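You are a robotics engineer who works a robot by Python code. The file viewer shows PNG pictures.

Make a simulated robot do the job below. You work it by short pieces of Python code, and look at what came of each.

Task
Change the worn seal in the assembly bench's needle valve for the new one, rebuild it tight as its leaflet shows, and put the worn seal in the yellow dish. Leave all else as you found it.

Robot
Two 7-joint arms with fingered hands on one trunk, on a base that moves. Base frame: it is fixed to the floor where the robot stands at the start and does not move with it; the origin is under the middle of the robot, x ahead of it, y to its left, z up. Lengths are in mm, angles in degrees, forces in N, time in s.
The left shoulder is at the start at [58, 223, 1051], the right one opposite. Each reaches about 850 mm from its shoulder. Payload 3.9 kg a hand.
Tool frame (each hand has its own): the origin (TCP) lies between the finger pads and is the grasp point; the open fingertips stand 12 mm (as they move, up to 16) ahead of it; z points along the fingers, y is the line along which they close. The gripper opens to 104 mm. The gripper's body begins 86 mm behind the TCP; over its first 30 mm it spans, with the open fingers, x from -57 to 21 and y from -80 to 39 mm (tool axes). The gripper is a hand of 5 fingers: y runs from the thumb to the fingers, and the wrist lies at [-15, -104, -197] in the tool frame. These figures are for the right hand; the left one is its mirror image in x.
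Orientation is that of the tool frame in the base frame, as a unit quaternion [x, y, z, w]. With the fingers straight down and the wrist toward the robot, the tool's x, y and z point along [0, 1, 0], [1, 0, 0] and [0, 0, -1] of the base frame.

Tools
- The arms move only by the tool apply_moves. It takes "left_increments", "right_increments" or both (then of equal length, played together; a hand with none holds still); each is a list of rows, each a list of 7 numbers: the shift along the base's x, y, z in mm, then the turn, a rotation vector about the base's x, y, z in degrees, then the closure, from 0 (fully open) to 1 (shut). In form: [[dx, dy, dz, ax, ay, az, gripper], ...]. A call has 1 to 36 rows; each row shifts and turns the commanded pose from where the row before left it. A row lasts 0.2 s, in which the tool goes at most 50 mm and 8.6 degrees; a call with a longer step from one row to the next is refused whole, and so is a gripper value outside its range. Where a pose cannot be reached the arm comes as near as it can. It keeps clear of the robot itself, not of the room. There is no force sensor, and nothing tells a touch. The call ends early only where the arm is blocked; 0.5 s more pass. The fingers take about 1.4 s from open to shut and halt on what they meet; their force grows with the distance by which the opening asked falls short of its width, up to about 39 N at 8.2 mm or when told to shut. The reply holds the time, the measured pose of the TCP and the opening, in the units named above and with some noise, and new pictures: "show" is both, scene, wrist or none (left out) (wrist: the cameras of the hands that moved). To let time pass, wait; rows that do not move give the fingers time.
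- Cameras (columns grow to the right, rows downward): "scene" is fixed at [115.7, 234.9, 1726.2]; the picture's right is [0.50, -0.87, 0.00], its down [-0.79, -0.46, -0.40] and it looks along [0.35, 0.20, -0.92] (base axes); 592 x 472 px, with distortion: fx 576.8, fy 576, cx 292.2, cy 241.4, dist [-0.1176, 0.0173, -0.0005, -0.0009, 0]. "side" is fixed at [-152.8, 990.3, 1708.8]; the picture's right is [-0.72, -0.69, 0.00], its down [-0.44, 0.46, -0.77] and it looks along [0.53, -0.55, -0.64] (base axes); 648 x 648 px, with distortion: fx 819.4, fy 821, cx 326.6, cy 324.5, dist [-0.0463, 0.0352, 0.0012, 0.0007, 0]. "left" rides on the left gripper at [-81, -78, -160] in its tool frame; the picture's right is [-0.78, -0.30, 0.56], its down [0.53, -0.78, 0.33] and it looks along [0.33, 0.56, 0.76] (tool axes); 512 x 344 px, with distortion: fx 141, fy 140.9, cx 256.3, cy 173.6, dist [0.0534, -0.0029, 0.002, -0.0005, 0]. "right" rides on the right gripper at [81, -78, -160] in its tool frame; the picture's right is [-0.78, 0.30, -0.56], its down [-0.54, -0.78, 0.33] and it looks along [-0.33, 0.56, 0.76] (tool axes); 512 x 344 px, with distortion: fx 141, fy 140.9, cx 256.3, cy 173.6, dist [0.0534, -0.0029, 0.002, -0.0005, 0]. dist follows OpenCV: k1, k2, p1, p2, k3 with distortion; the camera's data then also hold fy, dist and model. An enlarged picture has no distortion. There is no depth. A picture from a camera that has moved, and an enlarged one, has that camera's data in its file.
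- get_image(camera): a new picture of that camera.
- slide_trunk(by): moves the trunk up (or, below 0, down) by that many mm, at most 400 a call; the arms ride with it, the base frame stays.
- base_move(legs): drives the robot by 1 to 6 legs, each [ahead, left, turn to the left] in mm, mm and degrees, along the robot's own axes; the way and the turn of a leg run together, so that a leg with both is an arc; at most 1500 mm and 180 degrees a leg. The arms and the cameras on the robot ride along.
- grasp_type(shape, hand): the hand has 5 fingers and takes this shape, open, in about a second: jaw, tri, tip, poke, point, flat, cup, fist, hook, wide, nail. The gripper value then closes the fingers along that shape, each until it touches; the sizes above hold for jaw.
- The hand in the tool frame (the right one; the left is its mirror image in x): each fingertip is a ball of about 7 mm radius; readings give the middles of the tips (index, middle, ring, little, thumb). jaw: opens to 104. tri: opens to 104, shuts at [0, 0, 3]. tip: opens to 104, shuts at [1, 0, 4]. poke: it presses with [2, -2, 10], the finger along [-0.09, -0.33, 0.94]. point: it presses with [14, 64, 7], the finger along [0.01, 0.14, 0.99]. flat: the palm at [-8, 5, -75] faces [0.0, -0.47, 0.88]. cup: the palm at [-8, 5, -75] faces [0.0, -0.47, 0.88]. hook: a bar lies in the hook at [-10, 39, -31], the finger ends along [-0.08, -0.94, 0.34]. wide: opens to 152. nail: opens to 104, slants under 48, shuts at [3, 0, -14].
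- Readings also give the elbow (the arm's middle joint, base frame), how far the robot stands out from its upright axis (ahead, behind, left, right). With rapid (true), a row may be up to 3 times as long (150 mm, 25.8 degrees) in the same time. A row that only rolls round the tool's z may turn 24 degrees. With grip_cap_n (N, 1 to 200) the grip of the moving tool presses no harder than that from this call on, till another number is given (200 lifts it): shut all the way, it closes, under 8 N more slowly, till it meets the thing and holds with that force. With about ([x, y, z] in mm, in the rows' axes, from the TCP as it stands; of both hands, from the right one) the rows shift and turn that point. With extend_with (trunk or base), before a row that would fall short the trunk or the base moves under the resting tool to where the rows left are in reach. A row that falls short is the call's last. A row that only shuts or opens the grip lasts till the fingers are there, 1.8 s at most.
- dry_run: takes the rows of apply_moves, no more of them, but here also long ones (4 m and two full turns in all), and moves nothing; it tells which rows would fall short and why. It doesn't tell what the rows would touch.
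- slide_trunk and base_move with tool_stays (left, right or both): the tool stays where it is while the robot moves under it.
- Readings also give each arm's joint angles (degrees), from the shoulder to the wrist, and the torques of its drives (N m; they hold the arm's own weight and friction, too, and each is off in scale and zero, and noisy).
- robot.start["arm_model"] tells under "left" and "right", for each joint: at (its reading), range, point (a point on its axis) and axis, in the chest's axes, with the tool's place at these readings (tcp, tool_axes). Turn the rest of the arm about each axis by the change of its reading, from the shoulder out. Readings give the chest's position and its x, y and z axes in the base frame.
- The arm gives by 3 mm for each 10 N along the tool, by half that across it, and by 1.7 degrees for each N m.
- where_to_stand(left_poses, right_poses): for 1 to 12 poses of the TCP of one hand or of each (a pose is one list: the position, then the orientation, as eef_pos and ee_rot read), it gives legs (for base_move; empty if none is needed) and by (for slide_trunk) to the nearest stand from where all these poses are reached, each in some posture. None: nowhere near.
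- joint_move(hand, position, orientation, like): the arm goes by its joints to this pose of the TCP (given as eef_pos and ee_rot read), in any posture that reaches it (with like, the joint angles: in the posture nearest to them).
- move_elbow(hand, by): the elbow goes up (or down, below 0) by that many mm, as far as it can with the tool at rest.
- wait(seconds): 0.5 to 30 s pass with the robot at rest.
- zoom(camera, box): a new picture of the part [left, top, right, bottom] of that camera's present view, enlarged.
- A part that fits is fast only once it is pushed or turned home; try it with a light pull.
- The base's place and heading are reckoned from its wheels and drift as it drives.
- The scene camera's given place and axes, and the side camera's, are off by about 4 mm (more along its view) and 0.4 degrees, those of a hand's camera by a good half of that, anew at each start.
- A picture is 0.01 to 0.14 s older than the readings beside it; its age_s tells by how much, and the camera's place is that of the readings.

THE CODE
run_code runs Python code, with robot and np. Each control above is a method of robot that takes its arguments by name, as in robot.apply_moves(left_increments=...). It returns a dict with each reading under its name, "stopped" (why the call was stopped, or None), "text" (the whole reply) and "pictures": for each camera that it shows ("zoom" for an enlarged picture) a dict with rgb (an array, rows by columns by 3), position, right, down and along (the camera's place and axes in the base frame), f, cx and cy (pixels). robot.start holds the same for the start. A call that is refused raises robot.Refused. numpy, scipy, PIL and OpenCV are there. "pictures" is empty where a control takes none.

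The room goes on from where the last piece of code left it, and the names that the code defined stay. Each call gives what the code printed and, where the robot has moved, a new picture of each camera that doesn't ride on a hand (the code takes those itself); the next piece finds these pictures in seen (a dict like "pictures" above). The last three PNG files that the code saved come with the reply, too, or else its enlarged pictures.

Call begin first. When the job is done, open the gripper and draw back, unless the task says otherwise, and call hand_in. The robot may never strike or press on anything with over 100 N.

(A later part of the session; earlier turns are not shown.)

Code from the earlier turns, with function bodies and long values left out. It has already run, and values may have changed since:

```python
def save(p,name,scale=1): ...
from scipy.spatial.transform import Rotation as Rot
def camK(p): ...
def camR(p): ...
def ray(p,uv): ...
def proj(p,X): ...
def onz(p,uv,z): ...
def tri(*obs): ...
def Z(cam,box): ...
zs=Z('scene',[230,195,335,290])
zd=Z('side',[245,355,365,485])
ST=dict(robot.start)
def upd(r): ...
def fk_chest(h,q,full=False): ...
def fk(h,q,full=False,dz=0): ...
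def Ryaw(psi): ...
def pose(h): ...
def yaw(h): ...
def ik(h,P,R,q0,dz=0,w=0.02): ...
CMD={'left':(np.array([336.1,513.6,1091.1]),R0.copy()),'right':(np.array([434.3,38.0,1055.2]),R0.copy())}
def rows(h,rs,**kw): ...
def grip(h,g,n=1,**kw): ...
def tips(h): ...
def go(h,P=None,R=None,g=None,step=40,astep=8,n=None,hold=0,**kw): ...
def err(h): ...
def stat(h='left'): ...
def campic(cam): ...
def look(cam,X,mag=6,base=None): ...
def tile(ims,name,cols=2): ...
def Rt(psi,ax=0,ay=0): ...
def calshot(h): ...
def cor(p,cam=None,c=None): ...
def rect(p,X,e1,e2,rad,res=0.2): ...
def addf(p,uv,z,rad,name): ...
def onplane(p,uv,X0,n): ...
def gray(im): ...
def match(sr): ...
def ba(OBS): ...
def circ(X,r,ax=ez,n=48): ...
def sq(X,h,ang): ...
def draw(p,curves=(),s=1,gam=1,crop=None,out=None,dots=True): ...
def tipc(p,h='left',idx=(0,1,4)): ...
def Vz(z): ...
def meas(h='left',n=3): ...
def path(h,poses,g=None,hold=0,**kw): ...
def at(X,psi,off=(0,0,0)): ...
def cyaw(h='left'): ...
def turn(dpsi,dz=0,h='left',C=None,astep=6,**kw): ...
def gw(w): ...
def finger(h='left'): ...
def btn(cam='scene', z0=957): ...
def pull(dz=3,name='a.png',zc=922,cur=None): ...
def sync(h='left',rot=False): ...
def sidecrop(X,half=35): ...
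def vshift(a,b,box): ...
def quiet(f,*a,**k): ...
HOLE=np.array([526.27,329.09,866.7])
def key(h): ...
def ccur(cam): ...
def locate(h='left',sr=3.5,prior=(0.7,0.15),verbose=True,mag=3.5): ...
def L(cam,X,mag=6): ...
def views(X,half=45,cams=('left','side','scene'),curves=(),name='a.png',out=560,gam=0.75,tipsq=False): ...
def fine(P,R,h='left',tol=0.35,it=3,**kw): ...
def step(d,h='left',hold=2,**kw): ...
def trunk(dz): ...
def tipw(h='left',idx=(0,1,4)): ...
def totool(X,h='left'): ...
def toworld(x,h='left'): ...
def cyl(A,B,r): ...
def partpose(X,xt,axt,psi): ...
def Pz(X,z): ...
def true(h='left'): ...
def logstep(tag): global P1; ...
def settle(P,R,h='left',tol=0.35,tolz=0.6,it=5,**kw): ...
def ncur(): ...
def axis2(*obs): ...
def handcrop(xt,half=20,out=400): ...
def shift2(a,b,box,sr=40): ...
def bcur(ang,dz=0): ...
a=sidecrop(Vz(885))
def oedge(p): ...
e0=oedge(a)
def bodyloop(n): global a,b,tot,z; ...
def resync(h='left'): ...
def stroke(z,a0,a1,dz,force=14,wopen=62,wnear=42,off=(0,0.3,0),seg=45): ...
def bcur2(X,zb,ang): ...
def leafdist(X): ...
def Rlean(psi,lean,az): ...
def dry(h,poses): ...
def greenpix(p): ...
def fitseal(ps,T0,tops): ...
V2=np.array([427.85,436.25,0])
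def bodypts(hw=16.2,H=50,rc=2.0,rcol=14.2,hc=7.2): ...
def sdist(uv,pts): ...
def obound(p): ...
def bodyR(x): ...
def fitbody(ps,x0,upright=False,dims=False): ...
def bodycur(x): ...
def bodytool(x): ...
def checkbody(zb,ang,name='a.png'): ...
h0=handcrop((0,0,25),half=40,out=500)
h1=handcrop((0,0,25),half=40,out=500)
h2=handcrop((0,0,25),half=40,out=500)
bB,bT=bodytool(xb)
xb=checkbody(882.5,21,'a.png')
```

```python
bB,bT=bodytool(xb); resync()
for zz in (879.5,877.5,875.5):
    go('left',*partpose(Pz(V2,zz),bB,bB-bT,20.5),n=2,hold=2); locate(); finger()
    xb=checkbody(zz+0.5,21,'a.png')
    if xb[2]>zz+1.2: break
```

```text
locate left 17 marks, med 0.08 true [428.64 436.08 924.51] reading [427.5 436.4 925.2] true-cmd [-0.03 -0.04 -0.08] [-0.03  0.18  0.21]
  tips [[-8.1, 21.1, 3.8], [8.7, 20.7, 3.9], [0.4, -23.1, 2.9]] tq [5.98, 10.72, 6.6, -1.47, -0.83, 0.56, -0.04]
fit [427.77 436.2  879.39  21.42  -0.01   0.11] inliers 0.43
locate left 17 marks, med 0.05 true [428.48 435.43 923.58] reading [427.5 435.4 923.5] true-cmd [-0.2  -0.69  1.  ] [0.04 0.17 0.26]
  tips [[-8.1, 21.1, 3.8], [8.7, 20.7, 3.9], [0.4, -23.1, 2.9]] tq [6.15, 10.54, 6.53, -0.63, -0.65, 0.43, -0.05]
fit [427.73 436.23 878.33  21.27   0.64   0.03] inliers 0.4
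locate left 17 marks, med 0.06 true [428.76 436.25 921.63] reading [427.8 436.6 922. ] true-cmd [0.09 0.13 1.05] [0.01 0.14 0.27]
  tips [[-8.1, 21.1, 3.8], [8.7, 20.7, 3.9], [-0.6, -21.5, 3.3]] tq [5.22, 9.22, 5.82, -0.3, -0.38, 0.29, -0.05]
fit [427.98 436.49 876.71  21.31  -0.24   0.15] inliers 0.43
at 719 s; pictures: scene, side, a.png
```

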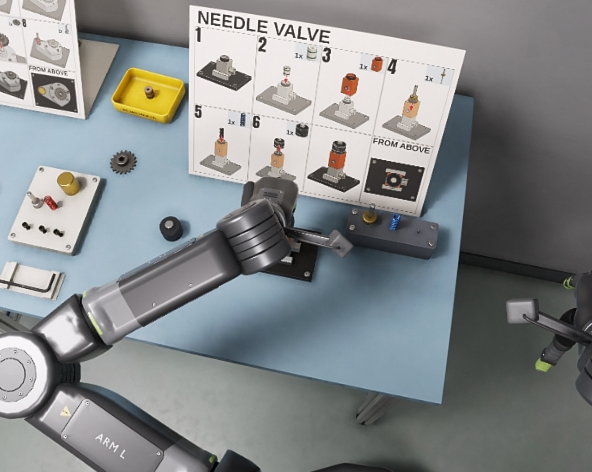

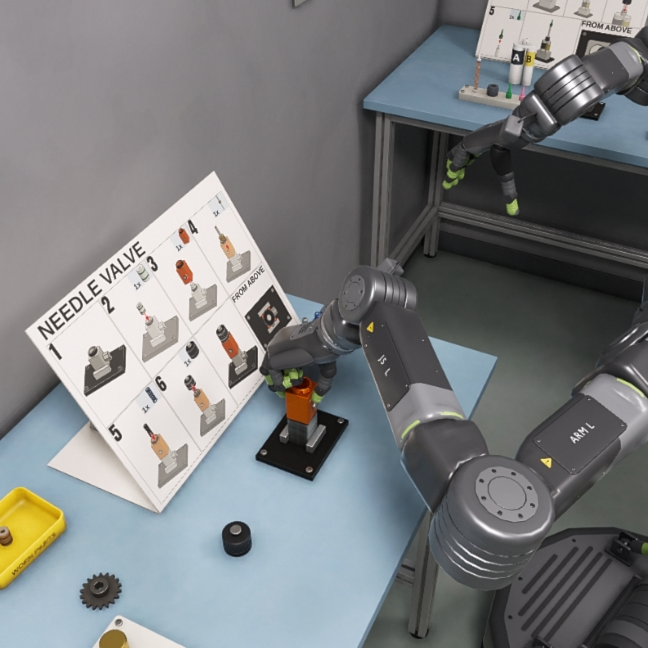

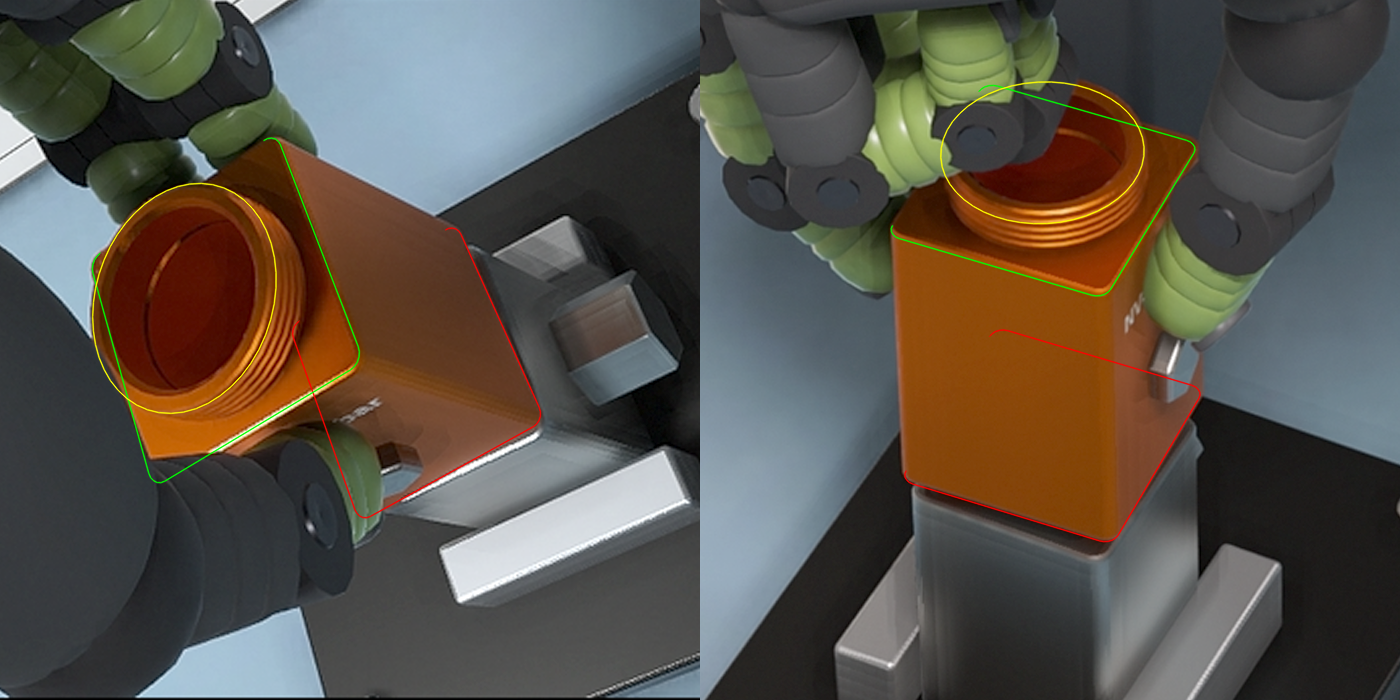

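```python
V=np.array([427.95,436.35,0.])
turn(-32,-0.4,astep=3,hold=1); stat(); finger()
turn(-33,-0.2,astep=4,hold=2); stat(); finger(); locate()
def fitb(zb,ang,cams=('left','scene'),name='a.png'):
    ps=views(Vz(zb+25),half=50,name=name,cams=cams,out=600)
    x=fitbody(ps,np.array([*V[:2],zb,ang,0,0])); tile([draw(p,bodycur(x),dots=False) for p in ps],name,2); return x
xb=fitb(876.4,-44)
P=CMD['left'][0].copy(); go('left',P+[0,0,3.5],n=3,hold=2); locate(); xb=fitb(876.4,-44,name='b.png'); go('left',P+[0,0,1],n=2,hold=1)
```

```text
left P [427.8 436.1 921.5] yaw -11.6 err [-0.64  0.33  1.32] [ 0.15  0.22 -0.1 ] w 28.2 q [ 45. 103. -31. 116.  95. -53.   9.]
  tips [[-8.1, 21.1, 3.8], [8.7, 20.7, 3.9], [0.1, -23.4, 3.2]] tq [5.13, 9.71, 5.72, -0.42, 0.24, 0.59, -0.11]
left P [428.  436.1 921.7] yaw -44.3 err [-0.05  0.5   1.72] [0.13 0.04 0.19] w 28.2 q [ 50.  94. -32. 103. 116. -66. -37.]
  tips [[-8.1, 21.1, 3.8], [8.7, 20.7, 3.9], [-1.3, -23.1, 3.3]] tq [6.64, 9.82, 7.15, 0.53, 0.94, 0.64, 0.05]
locate left 14 marks, med 0.07 true [428.6  435.33 921.4 ] reading [428.  436.1 921.7] true-cmd [ 0.56 -0.27  1.42] [0.15 0.11 0.18]
fit [427.85 436.61 876.57 -42.05   0.3    0.24] inliers 0.46
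locate left 15 marks, med 0.08 true [428.27 435.47 922.44] reading [428.  437.1 923.9] true-cmd [ 0.22 -0.13 -1.04] [0.05 0.27 0.18]
fit [427.62 436.47 876.92 -44.33   0.14   0.47] inliers 0.43
at 726 s; pictures: scene, side, a.png, b.png
```

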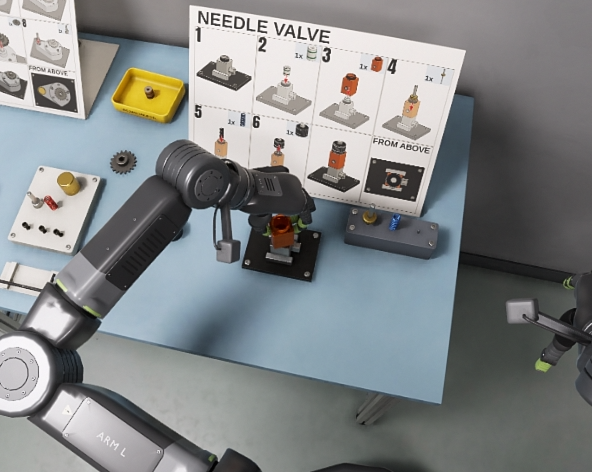

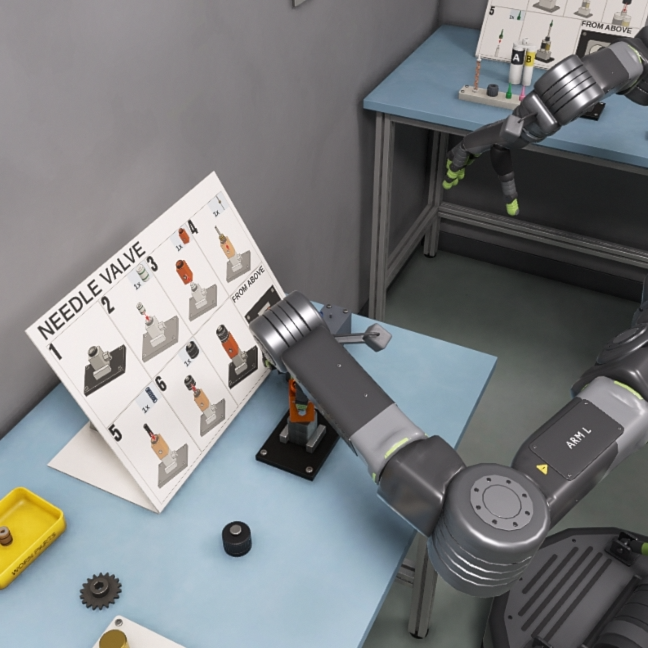

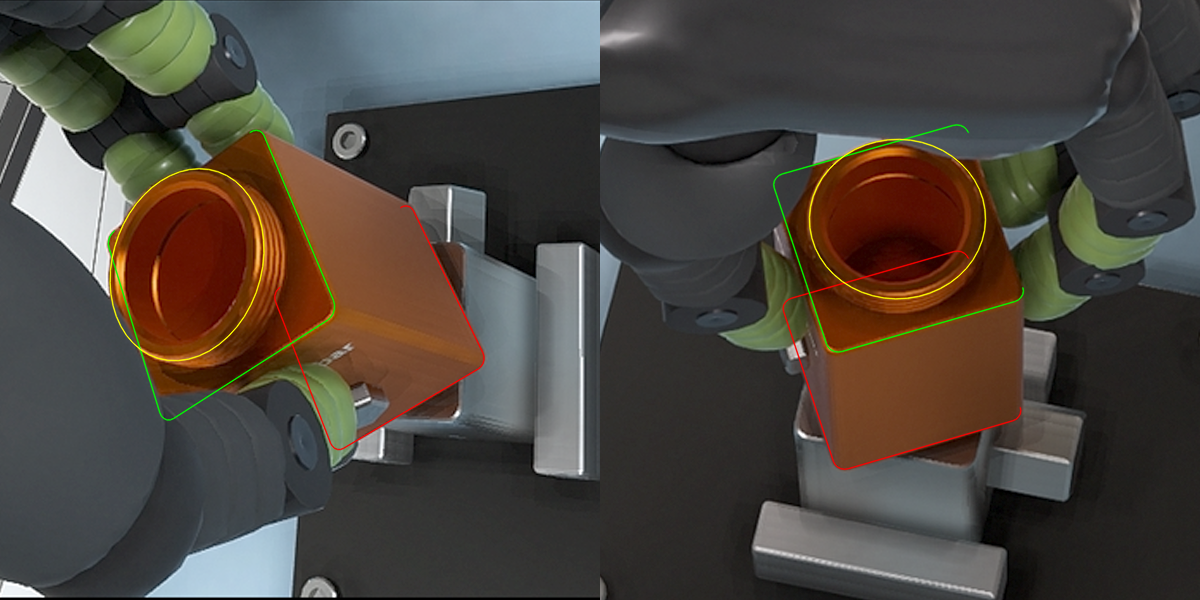

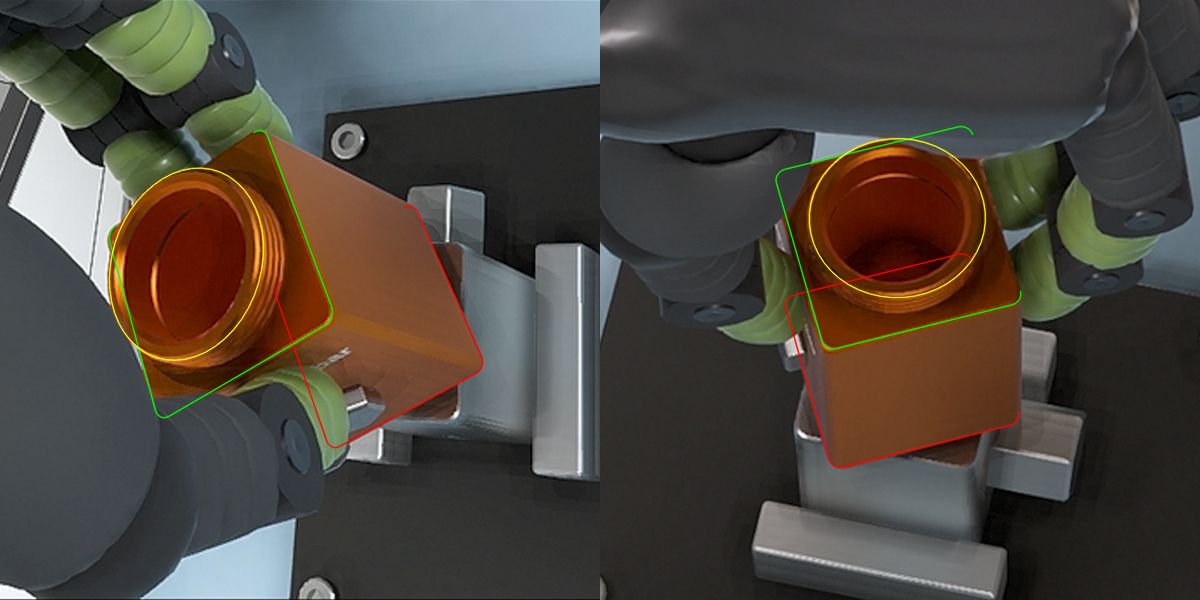

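```python
def cwstroke(z,a0,a1,dz,force=12,wopen=62,wnear=42,off=(0,0.3,0),seg=45,meas=None,press=0.5):
    grip('left',gw(wopen),2)
    P,R=at(Vz(z),a0,off); go('left',P,R,hold=2)
    e=resync()
    if np.linalg.norm(e)>0.6: go('left',P,R,hold=1)
    m=meas() if meas else None
    grip('left',gw(wnear),1); grip('left',1,3,grip_cap_n=force)
    n=int(np.ceil(abs(a1-a0)/seg))
    for k in range(n):
        r=turn((a1-a0)/n,dz/n-(press if k==0 else 0),astep=5,hold=1)
        if r['stopped']: raise RuntimeError('stopped')
    return m
def bmeas():
    global a
    a=sidecrop(np.array([428.1,436.4,885])); e=oedge(a); return round((e0[0]-e[0])/5.84+0.49,2),round(e[1],1)
ang=-44; z=920.6
for k in range(4):
    m=cwstroke(z,45,-45,-0.38,meas=bmeas); ang-=90; z-=0.38
    print('before: height,angle',m,'now',ang,err('left'),tips('left')[[0,1,4]].tolist(),ST['left_joint torques'][6])
save(a,'a.png')
```

```text
before: height,angle (np.float64(4.01), np.float64(3.4)) now -134 (array([-0.14,  0.14,  0.58]), array([ 0.13, -0.32, -0.18])) [[-7.6, 22.2, 3.1], [8.7, 21.9, 3.5], [-0.6, -21.8, 2.0]] -0.03
before: height,angle (np.float64(3.65), np.float64(2.8)) now -224 (array([-0.14, -1.26, -0.44]), array([ 0.09, -0.21,  0.03])) [[-9.0, 20.6, 5.1], [7.4, 20.6, 3.6], [-0.8, -22.7, 2.8]] -0.05
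before: height,angle (np.float64(3.39), np.float64(3.0)) now -314 (array([-0.64, -1.46,  1.54]), array([-0.12, -0.3 ,  0.03])) [[-8.8, 22.2, 4.2], [8.7, 20.8, 4.1], [0.4, -21.6, 3.1]] -0.01
before: height,angle (np.float64(3.03), np.float64(3.3)) now -404 (array([-1.1 , -0.44,  0.24]), array([0.  , 0.  , 0.28])) [[-8.6, 22.5, 3.8], [8.5, 21.9, 4.1], [-0.3, -22.3, 2.8]] -0.11
at 778 s; pictures: scene, side, a.png
```

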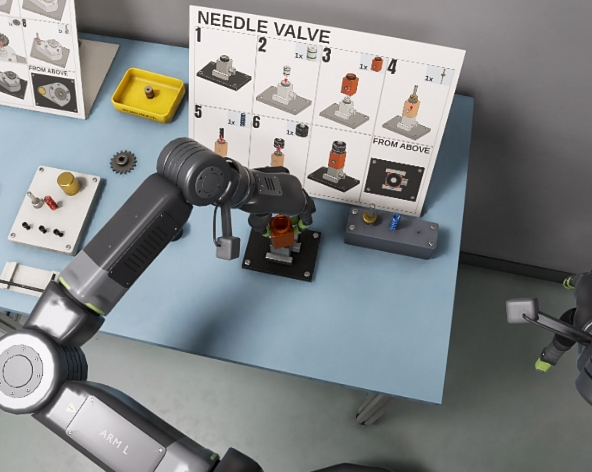

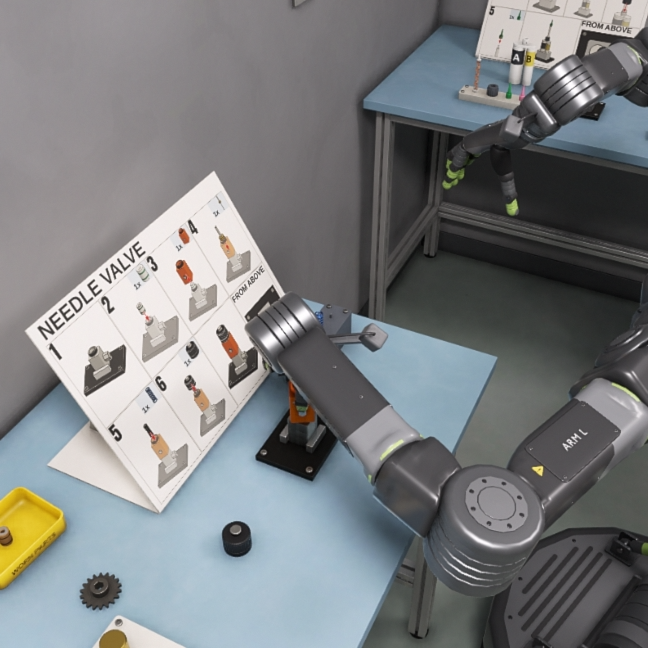

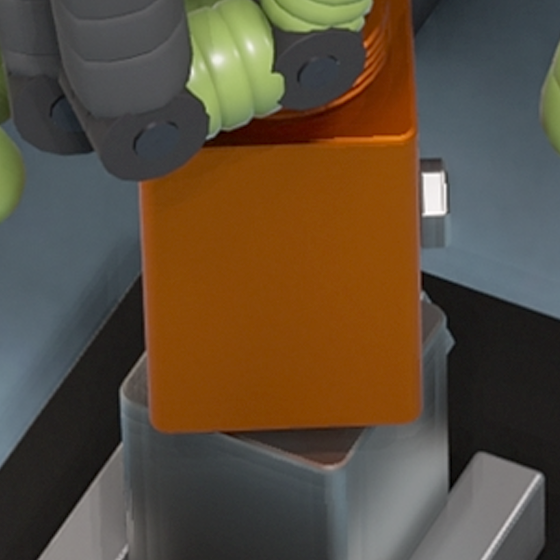

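```python
for k in range(7):
    m=cwstroke(z,45,-45,-0.38,meas=bmeas); ang-=90; z-=0.38
    e=err('left'); print('before: height,angle',m,'now',ang,e,tips('left')[[0,1,4]].tolist(),ST['left_joint torques'][6])
    if abs(m[1]-3)>8 or abs(tips('left')[0,1]-tips('left')[1,1])>4: break
save(a,'a.png')
```

```text
before: height,angle (np.float64(2.68), np.float64(3.6)) now -494 (array([ 0.26, -0.76,  0.3 ]), array([ 0.  ,  0.  , -0.08])) [[-9.4, 22.7, 4.0], [8.8, 20.6, 3.8], [-0.1, -23.2, 2.0]] -0.17
before: height,angle (np.float64(2.31), np.float64(4.3)) now -584 (array([ 0.63, -0.45,  1.5 ]), array([-0.19,  0.17,  0.03])) [[-7.9, 21.0, 3.8], [9.0, 20.6, 4.0], [1.2, -23.6, 3.8]] -0.15
before: height,angle (np.float64(1.93), np.float64(3.8)) now -674 (array([-1.18, -1.49,  1.06]), array([-0.06, -0.15,  0.03])) [[-8.8, 22.2, 4.2], [9.9, 21.6, 3.6], [-0.2, -23.0, 3.3]] -0.02
before: height,angle (np.float64(1.56), np.float64(3.0)) now -764 (array([-0.14, -1.86,  0.64]), array([-0.15,  0.06, -0.18])) [[-8.2, 21.9, 4.1], [9.3, 20.9, 3.9], [0.1, -21.5, 2.7]] -0.07
before: height,angle (np.float64(1.22), np.float64(4.2)) now -854 (array([ 0.86, -2.46, -0.48]), array([-0.04,  0.11, -0.23])) [[-9.5, 20.7, 4.7], [8.8, 21.2, 4.1], [-0.6, -23.4, 3.5]] -0.11
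before: height,angle (np.float64(0.86), np.float64(3.7)) now -944 (array([-0.14, -0.76,  0.2 ]), array([-0.06, -0.15, -0.18])) [[-8.7, 21.7, 3.8], [7.3, 22.3, 3.7], [-0.2, -22.7, 3.0]] -0.03
before: height,angle (np.float64(0.49), np.float64(3.5)) now -1034 (array([ 0.43, -1.27,  1.25]), array([ 0.15, -0.06, -0.08])) [[-9.8, 22.4, 4.1], [9.2, 22.0, 3.2], [-0.1, -22.7, 2.6]] -0.04
at 867 s; pictures: scene, side, a.png
```

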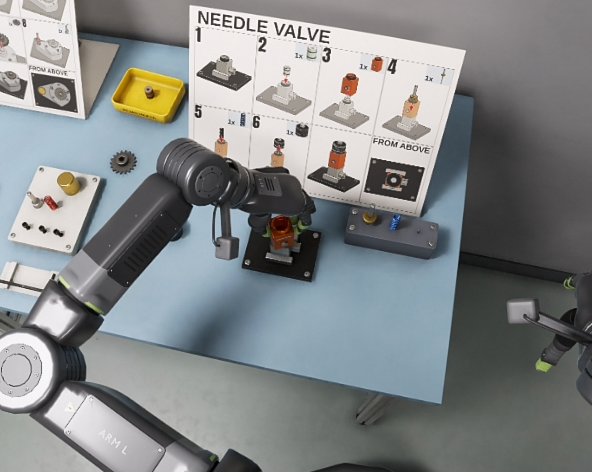

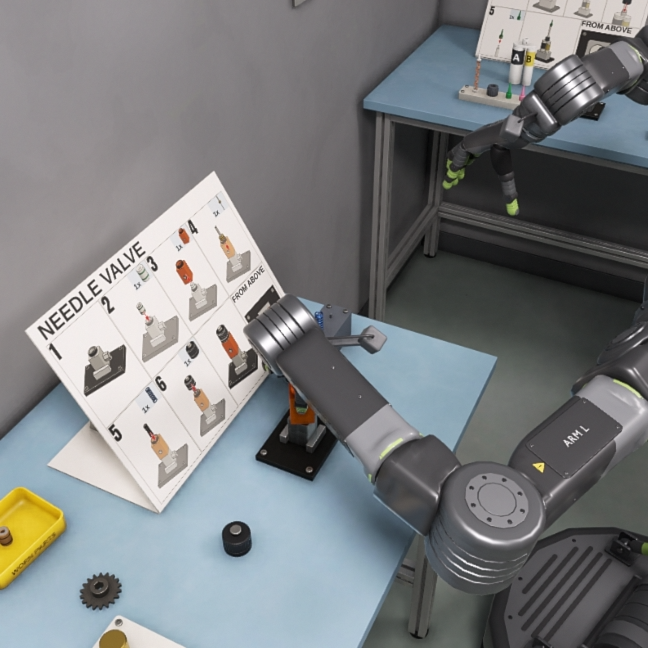

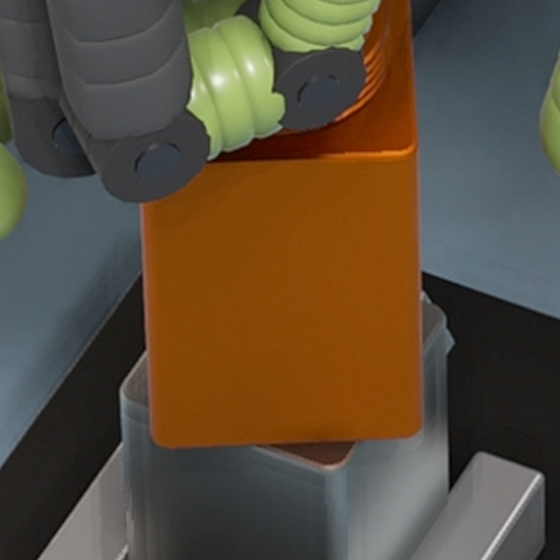

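```python
grip('left',gw(62),2); P,R=at(Vz(916.3),45,(0,0.3,0)); go('left',P,R,hold=2); resync(); go('left',P,R,hold=1)
grip('left',gw(42),1); grip('left',1,3,grip_cap_n=24)
def fitb2(ang,name='a.png'):
    locate(verbose=False)
    ps=views(Vz(897),half=50,name=name,cams=('left','side'),out=600)
    x=fitbody(ps,np.array([*V[:2],872.2,ang,0,0]),upright=True); tile([draw(p,bodycur(x),dots=False) for p in ps],name,2); return x
xb=fitb2(45)
for d in (-12,-8,-6,-6,-6,-6):
    turn(d,0,astep=3,hold=2); print('hand %.1f'%cyaw(),ST['left_joint torques'][6],tips('left')[[0,1,4]].tolist(),end=' '); xb=fitb2(max(cyaw(),xb[3]+d/2))
```

```text
fit [427.81 436.8  872.6   48.26   1.06   0.47] inliers 0.5
hand 33.0 -0.25 [[-9.0, 23.4, 3.8], [8.9, 20.7, 3.5], [-3.3, -21.6, 3.4]] fit [427.91 436.52 872.47  40.58   0.02   0.24] inliers 0.37
hand 25.0 -0.25 [[-9.0, 23.4, 3.8], [8.9, 20.7, 3.5], [-1.7, -21.3, 3.0]] fit [427.9  436.58 872.56  33.42   0.12   0.31] inliers 0.34
hand 19.0 -0.26 [[-8.1, 23.2, 3.7], [8.9, 20.7, 3.5], [-0.9, -21.1, 3.0]] fit [427.87 436.57 872.6   27.3    0.24   0.32] inliers 0.41
hand 13.0 -0.31 [[-8.1, 23.2, 3.7], [8.9, 20.7, 3.5], [-0.9, -21.1, 3.0]] fit [427.85 436.57 872.57  20.96   0.27   0.32] inliers 0.42
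hand 7.0 -0.37 [[-8.2, 23.9, 4.1], [10.2, 21.4, 3.5], [-2.3, -20.6, 2.5]] fit [427.79 436.65 872.69  20.61   0.35   0.43] inliers 0.45
hand 1.0 -0.56 [[-6.8, 23.9, 4.7], [8.7, 20.3, 2.9], [-3.1, -20.3, 3.3]] fit [427.7  436.75 872.76  20.56   0.55   0.34] inliers 0.44
at 882 s; pictures: scene, side, a.png
```

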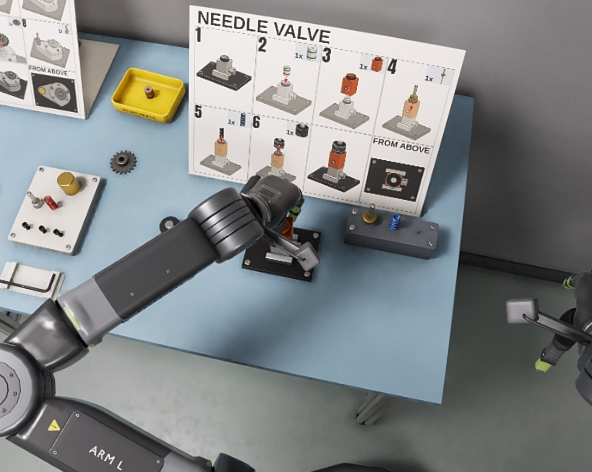

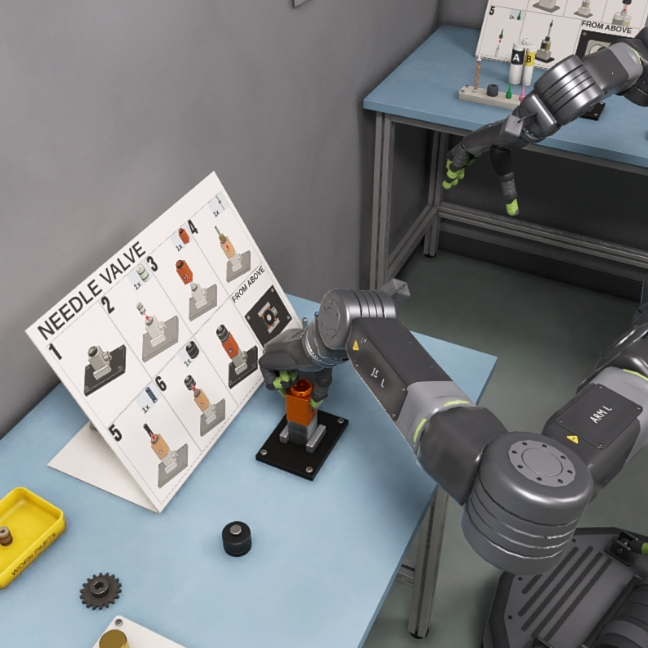

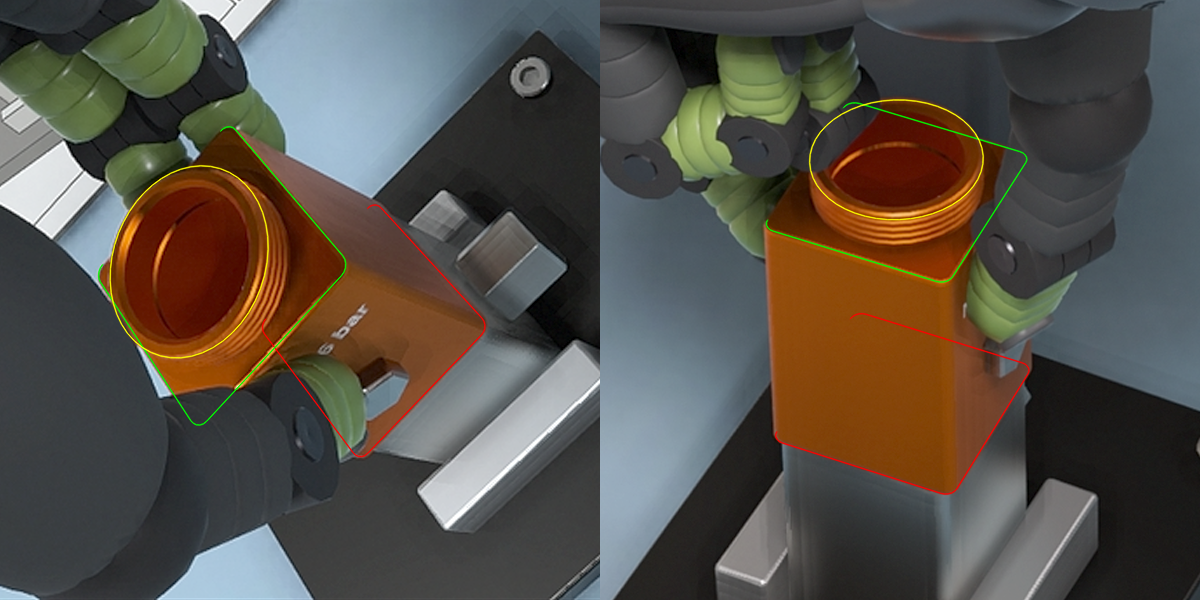

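```python
turn(10,0,astep=4,hold=1); grip('left',gw(58),3)
go('left',CMD['left'][0]+[0,0,45],step=10); go('left',[400,330,1010],20,step=25,hold=2)
def cropp(p,X,half=50,out=600): return draw(p,gam=0.75,crop=(X,half),out=out)
old=[cropp(cor(zs),Vz(897)),cropp(cor(zd),Vz(897))]
x_old=fitbody(old,np.array([*V[:2],872.2,18,0,0]),upright=True)
locate()
ps=views(Vz(897),half=50,name='a.png',cams=('scene','side'),out=600)
x_new=fitbody(ps[1:],np.array([*V[:2],872.2,20,0,0]),upright=True)
x_old1=fitbody(old[1:],np.array([*V[:2],872.2,18,0,0]),upright=True)
tile([old[1],ps[1]],'a.png')
```

```text
fit [427.77 436.64 872.76  18.27   0.11   0.29] inliers 0.48
locate left 24 marks, med 0.07 true [ 399.84  329.32 1008.66] reading [ 398.5  329.4 1009.3] true-cmd [-0.16 -0.68 -1.34] [0.34 0.14 0.12]
fit [425.7  438.8  875.98  21.16   0.4    0.02] inliers 0.74
fit [427.05 437.42 874.01  18.36   0.01   0.  ] inliers 0.53
at 889 s; pictures: scene, side, a.png
```

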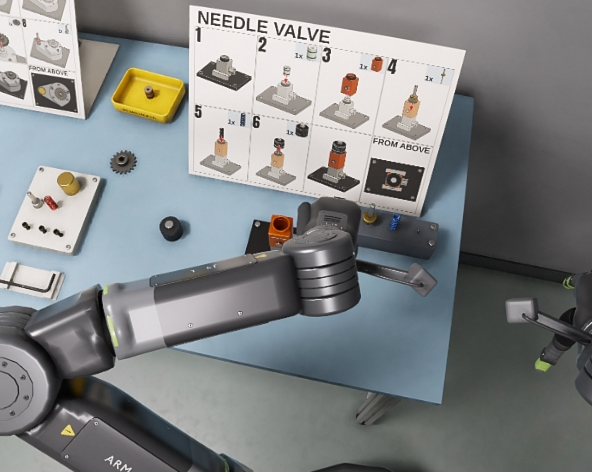

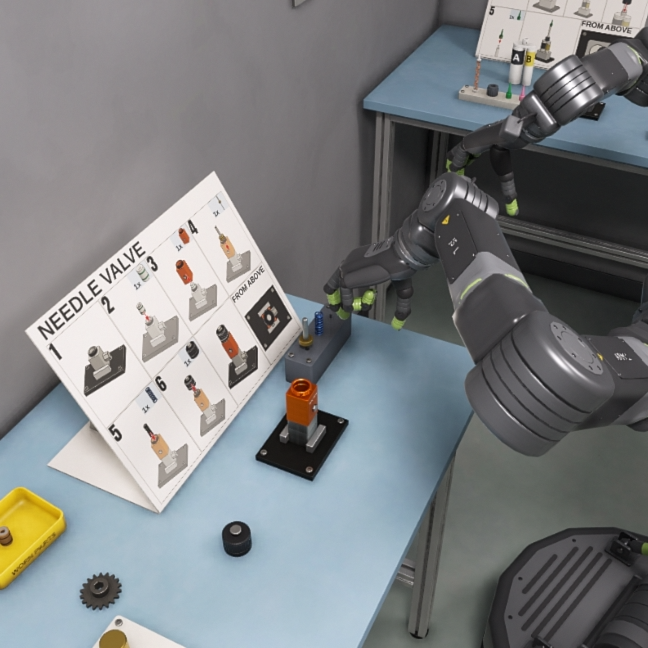

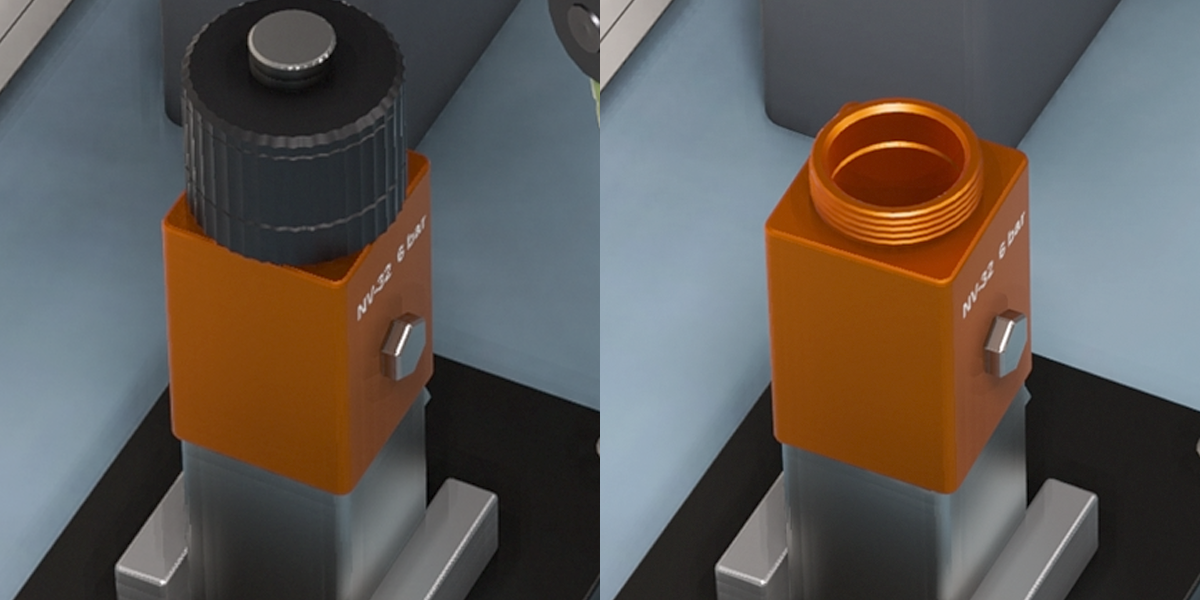

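```python
go('left',Pz(HOLE,965),0,g=gw(24),step=20,hold=2); print(resync(),ST['left_elbow'])
ps=views(Pz(HOLE,900),half=42,name='a.png',cams=('left','side'),out=800);
```

```text
[-0.24 -1.65 -0.3 ] [160.4, 485.7, 1222.0]
at 891 s; pictures: scene, side, a.png
```

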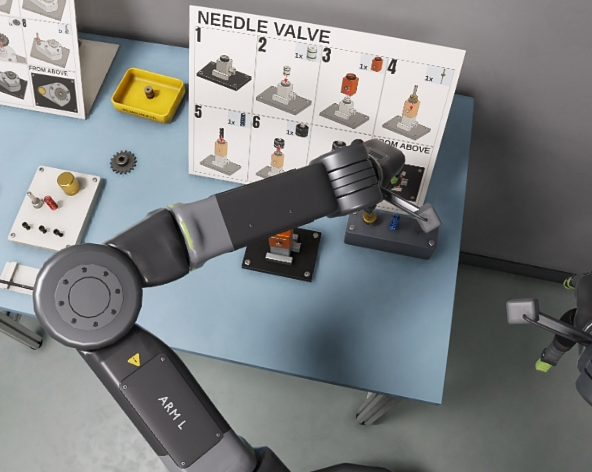

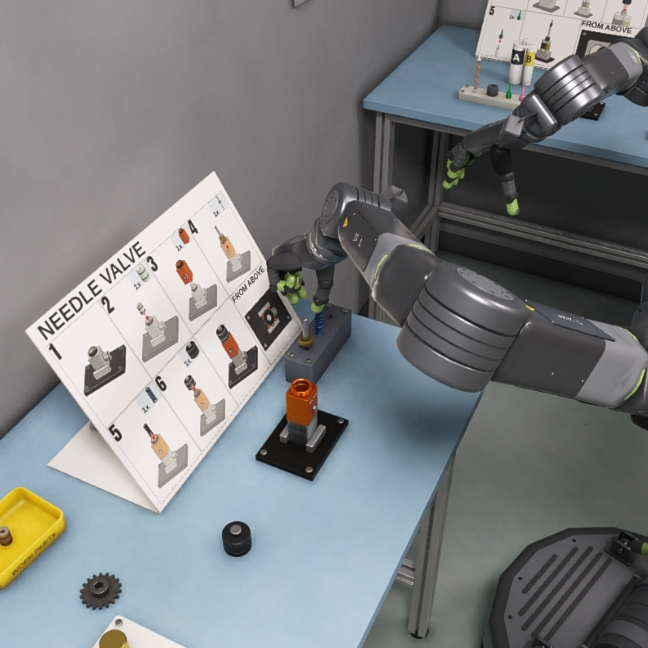

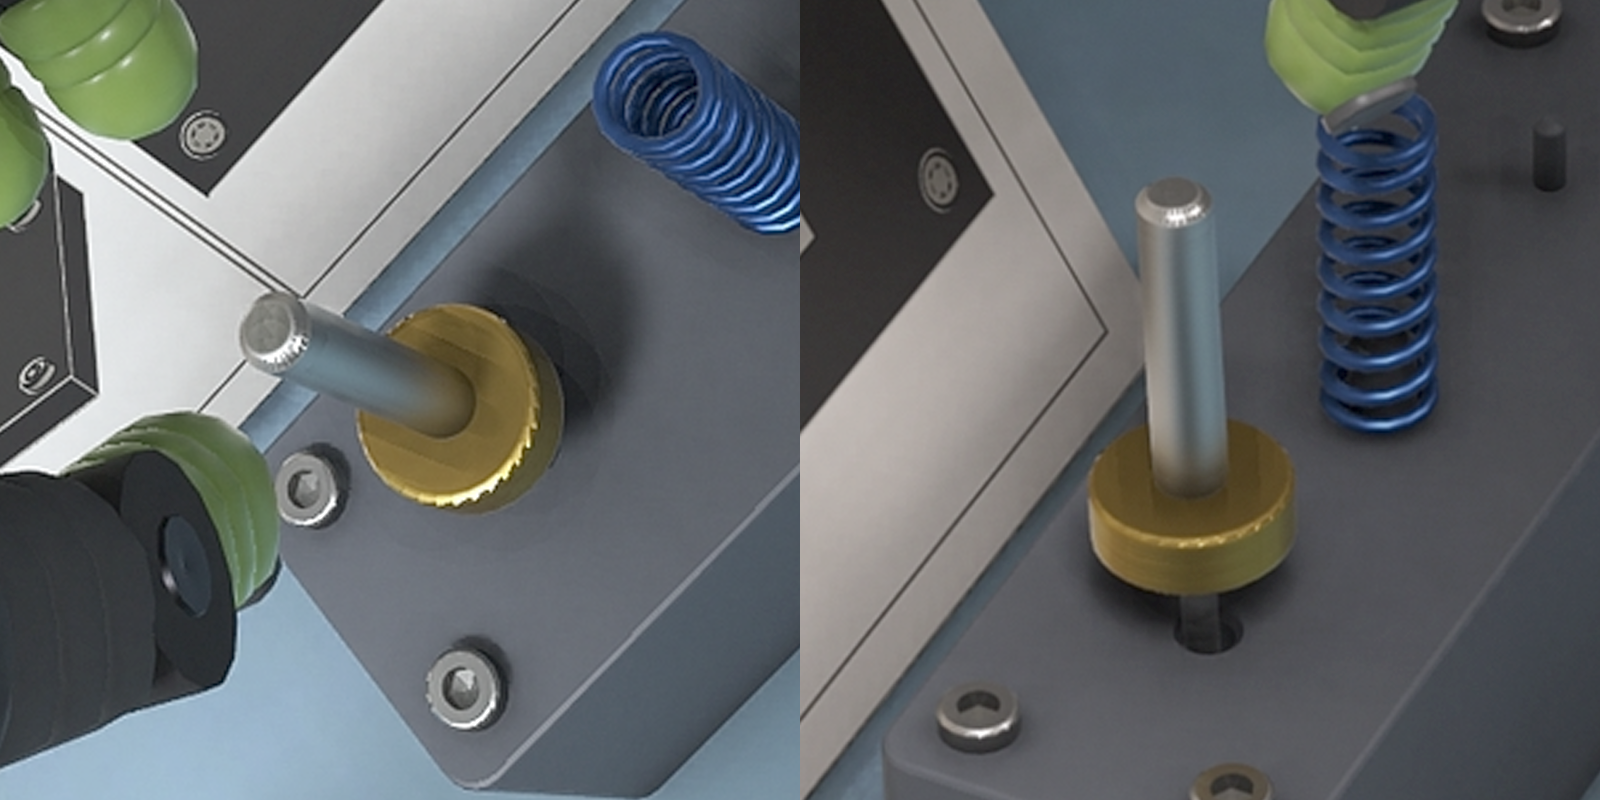

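```python
T_,e1=tri((ps[0],(267,326)),(ps[1],(373,193))); C_,e2=tri((ps[0],(447,405)),(ps[1],(391,478))); print(T_,e1,C_,e2)
a_=(Pz(HOLE,845)-T_); a_/=np.linalg.norm(a_)
R=Ryaw(0); c=np.cross(R[:,2],a_); R=Rot.from_rotvec(c).as_matrix()@R; print(np.degrees(c))
Pg=T_-R@np.array([-0.1,1.3,-2.3])
go('left',Pg-a_*15,R,step=10); grip('left',gw(20),2)
settle(Pg,R,step=5,it=4)
grip('left',1,10,grip_cap_n=5); finger(); locate()
views(Pz(HOLE,912),half=32,name='b.png',cams=('left','side'),curves=[circ(T_,3),circ(C_,10.5)],out=560);
```

```text
[529.7  329.   926.16] [0.0, 0.0] [527.8  328.91 887.98] [0.3, 0.3]
[0.07 2.42 0.  ]
settle tries 1 true [528.31 329.11 923.56] err [ 0.01  0.01 -0.35] [ 0.15  0.21 -0.03]
  tips [[-9.6, 5.8, 4.2], [8.7, 2.8, 3.4], [-0.2, -6.4, 2.7]] tq [11.07, 6.97, 5.85, -3.47, -0.69, 0.6, -0.04]
locate left 15 marks, med 0.09 true [528.06 329.16 923.84] reading [526.6 328.  924. ] true-cmd [-0.24  0.06 -0.08] [ 0.16  0.19 -0.01]
at 897 s; pictures: scene, side, b.png
```

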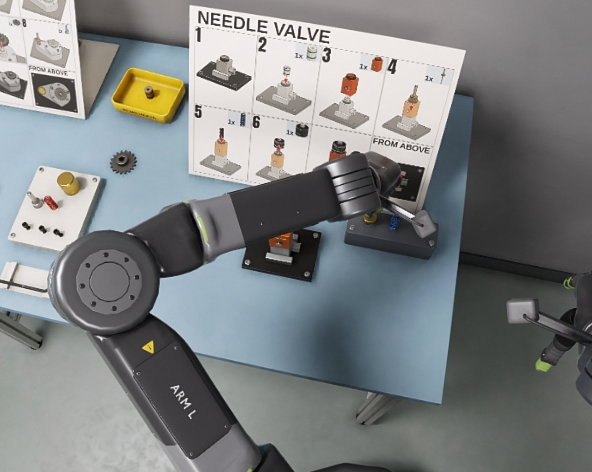

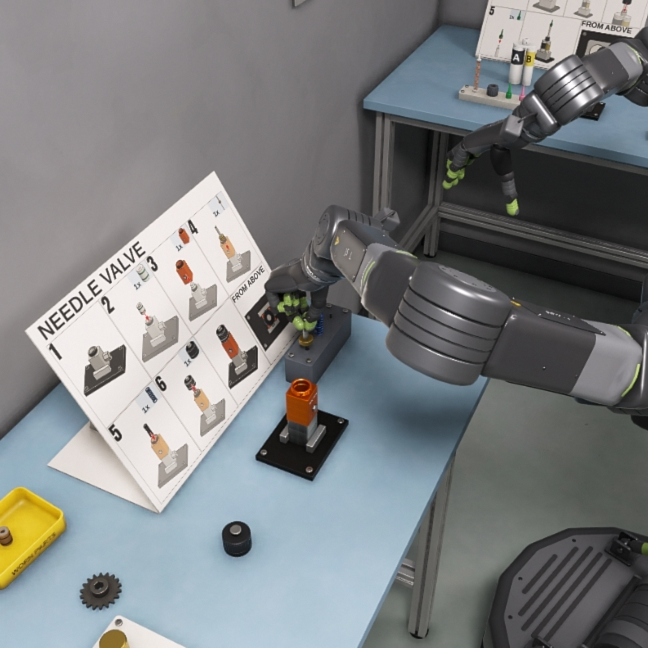

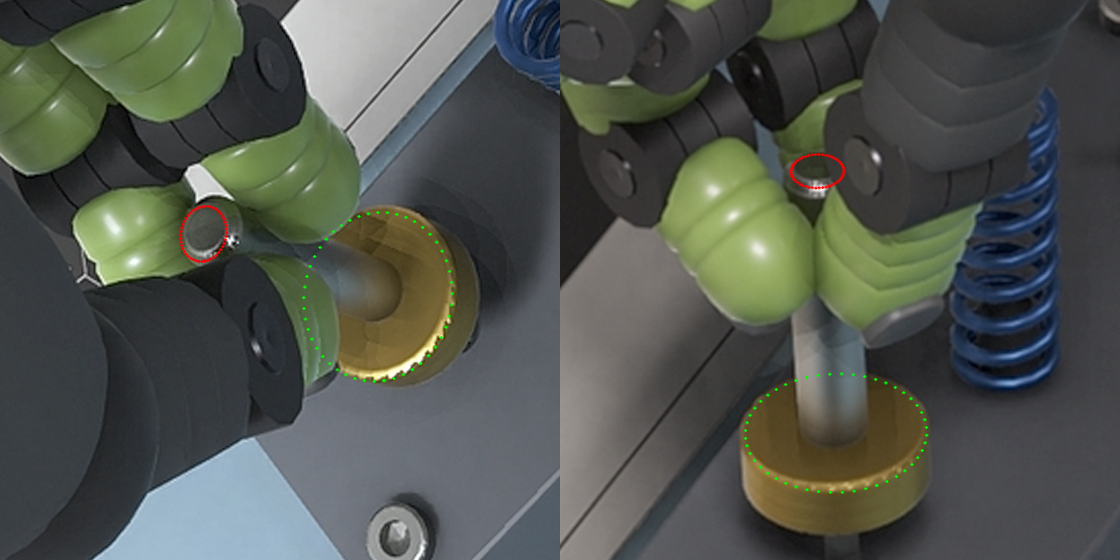

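```python
P0=CMD['left'][0].copy()
go('left',P0-a_*20,step=2.5,hold=1); finger()
go('left',P0-a_*60,step=4,hold=4); finger(); locate()
ps=views(Pz(HOLE,935),half=62,name='a.png',cams=('left','side'),out=900);
```

```text
tips [[-9.6, 5.8, 4.2], [8.7, 2.8, 3.4], [-0.2, -6.4, 2.7]] tq [11.28, 7.73, 5.76, -3.38, -0.48, 0.53, -0.09]
  tips [[-9.6, 5.8, 4.2], [8.7, 2.8, 3.4], [-0.2, -6.4, 2.7]] tq [10.93, 7.38, 6.01, -3.53, -0.48, 0.56, -0.05]
locate left 18 marks, med 0.10 true [532.   328.95 983.56] reading [531.1 329.4 983.2] true-cmd [ 1.16 -0.08 -0.31] [ 0.16  0.21 -0.  ]
at 903 s; pictures: scene, side, a.png
```

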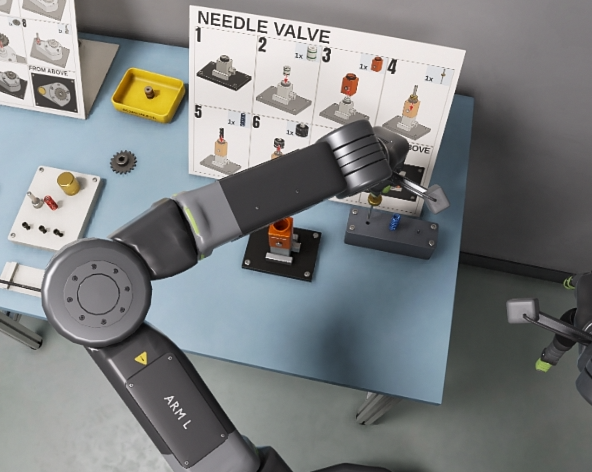

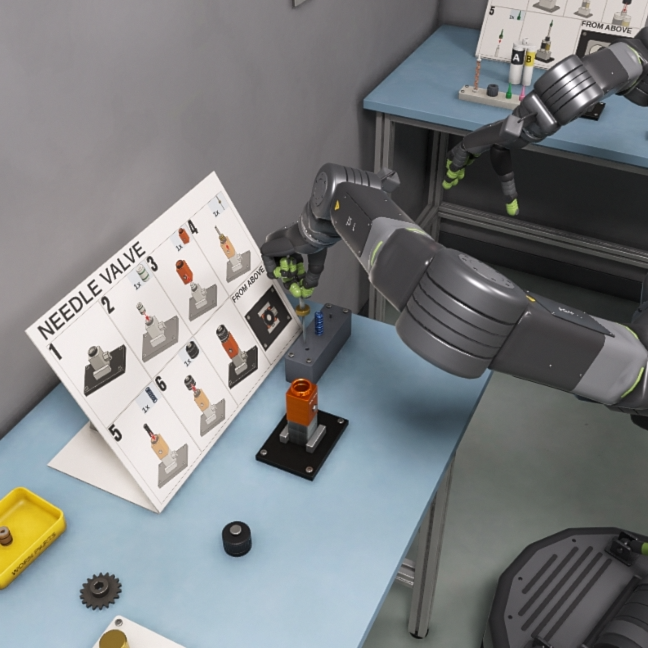

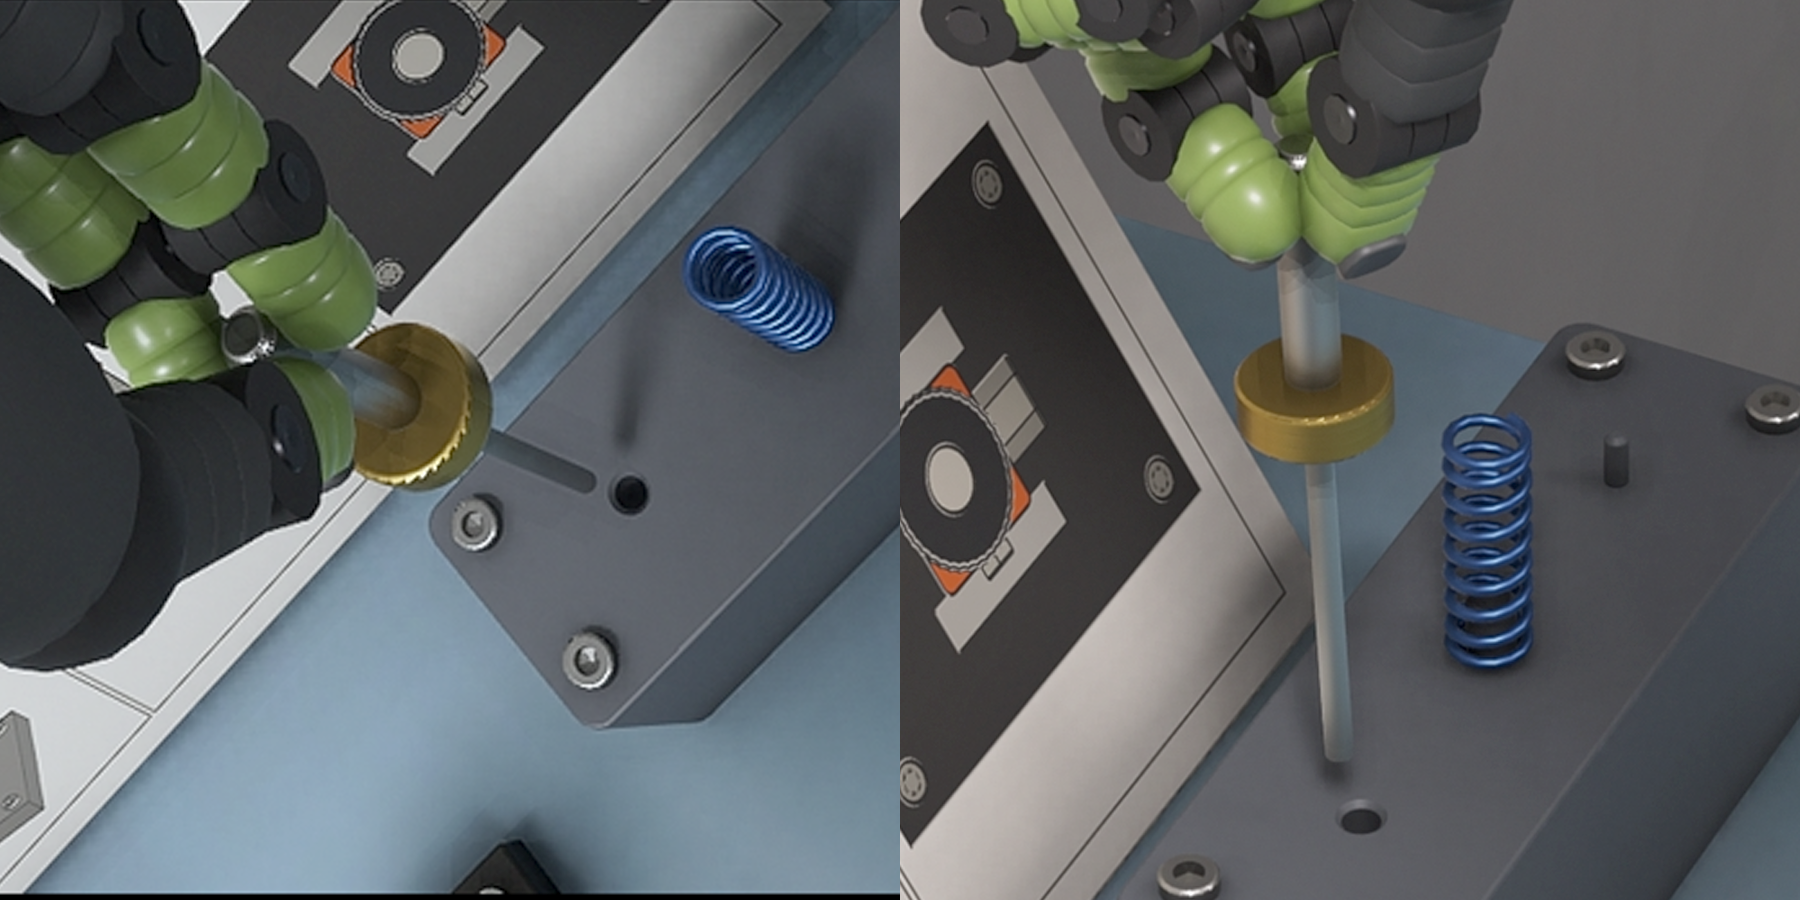

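```python
T_,e1=tri((ps[0],(245,333)),(ps[1],(394,146))); B_,e2=tri((ps[0],(586,481)),(ps[1],(438,754))); C_,e3=tri((ps[0],(397,401)),(ps[1],(413,378)))
print(T_,e1,B_,e2,C_,e3,np.linalg.norm(T_-B_)); nT,nB,nC=totool(T_),totool(B_),totool(C_); print(nT,nB,nC)
resync()
go('left',*partpose(Pz(HOLE,955),nB,nB-nT,0),step=10,astep=1)
go('left',*partpose(Pz(V2,955),nB,nB-nT,0),step=12,hold=2)
Pt,Rr=locate(); CMD['left']=(Pt,Rr)
settle(*partpose(Pz(V2,935),nB,nB-nT,0),step=6,it=3); finger()
ps=views(Vz(982),half=58,name='a.png',cams=('left','side'),out=900,curves=ncur());
ps2=views(Vz(945),half=24,name='b.png',cams=('left','side'),out=600);
```

```text
[535.78 328.75 982.14] [0.3, 0.3] [528.23 330.94 879.35] [0.0, 0.0] [532.67 329.66 944.5 ] [0.0, 0.0] 103.09381392146166
[-0.2   3.85  1.24] [  1.57   1.01 104.28] [ 0.55  2.47 38.99]
locate left 27 marks, med 0.11 true [ 422.31  436.19 1059.23] reading [ 423.1  436.3 1059.5] true-cmd [-1.66 -0.29  0.01] [ 0.13  0.28 -0.02]
settle tries 2 true [ 423.78  436.68 1039.02] err [-0.19  0.21 -0.21] [-0.18 -0.14 -0.05]
  tips [[-9.6, 5.8, 4.2], [8.7, 2.8, 3.4], [-0.2, -6.4, 2.7]] tq [6.36, 12.53, 6.19, -1.58, -0.34, 0.8, -0.14]
at 911 s; pictures: scene, side, a.png, b.png
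```

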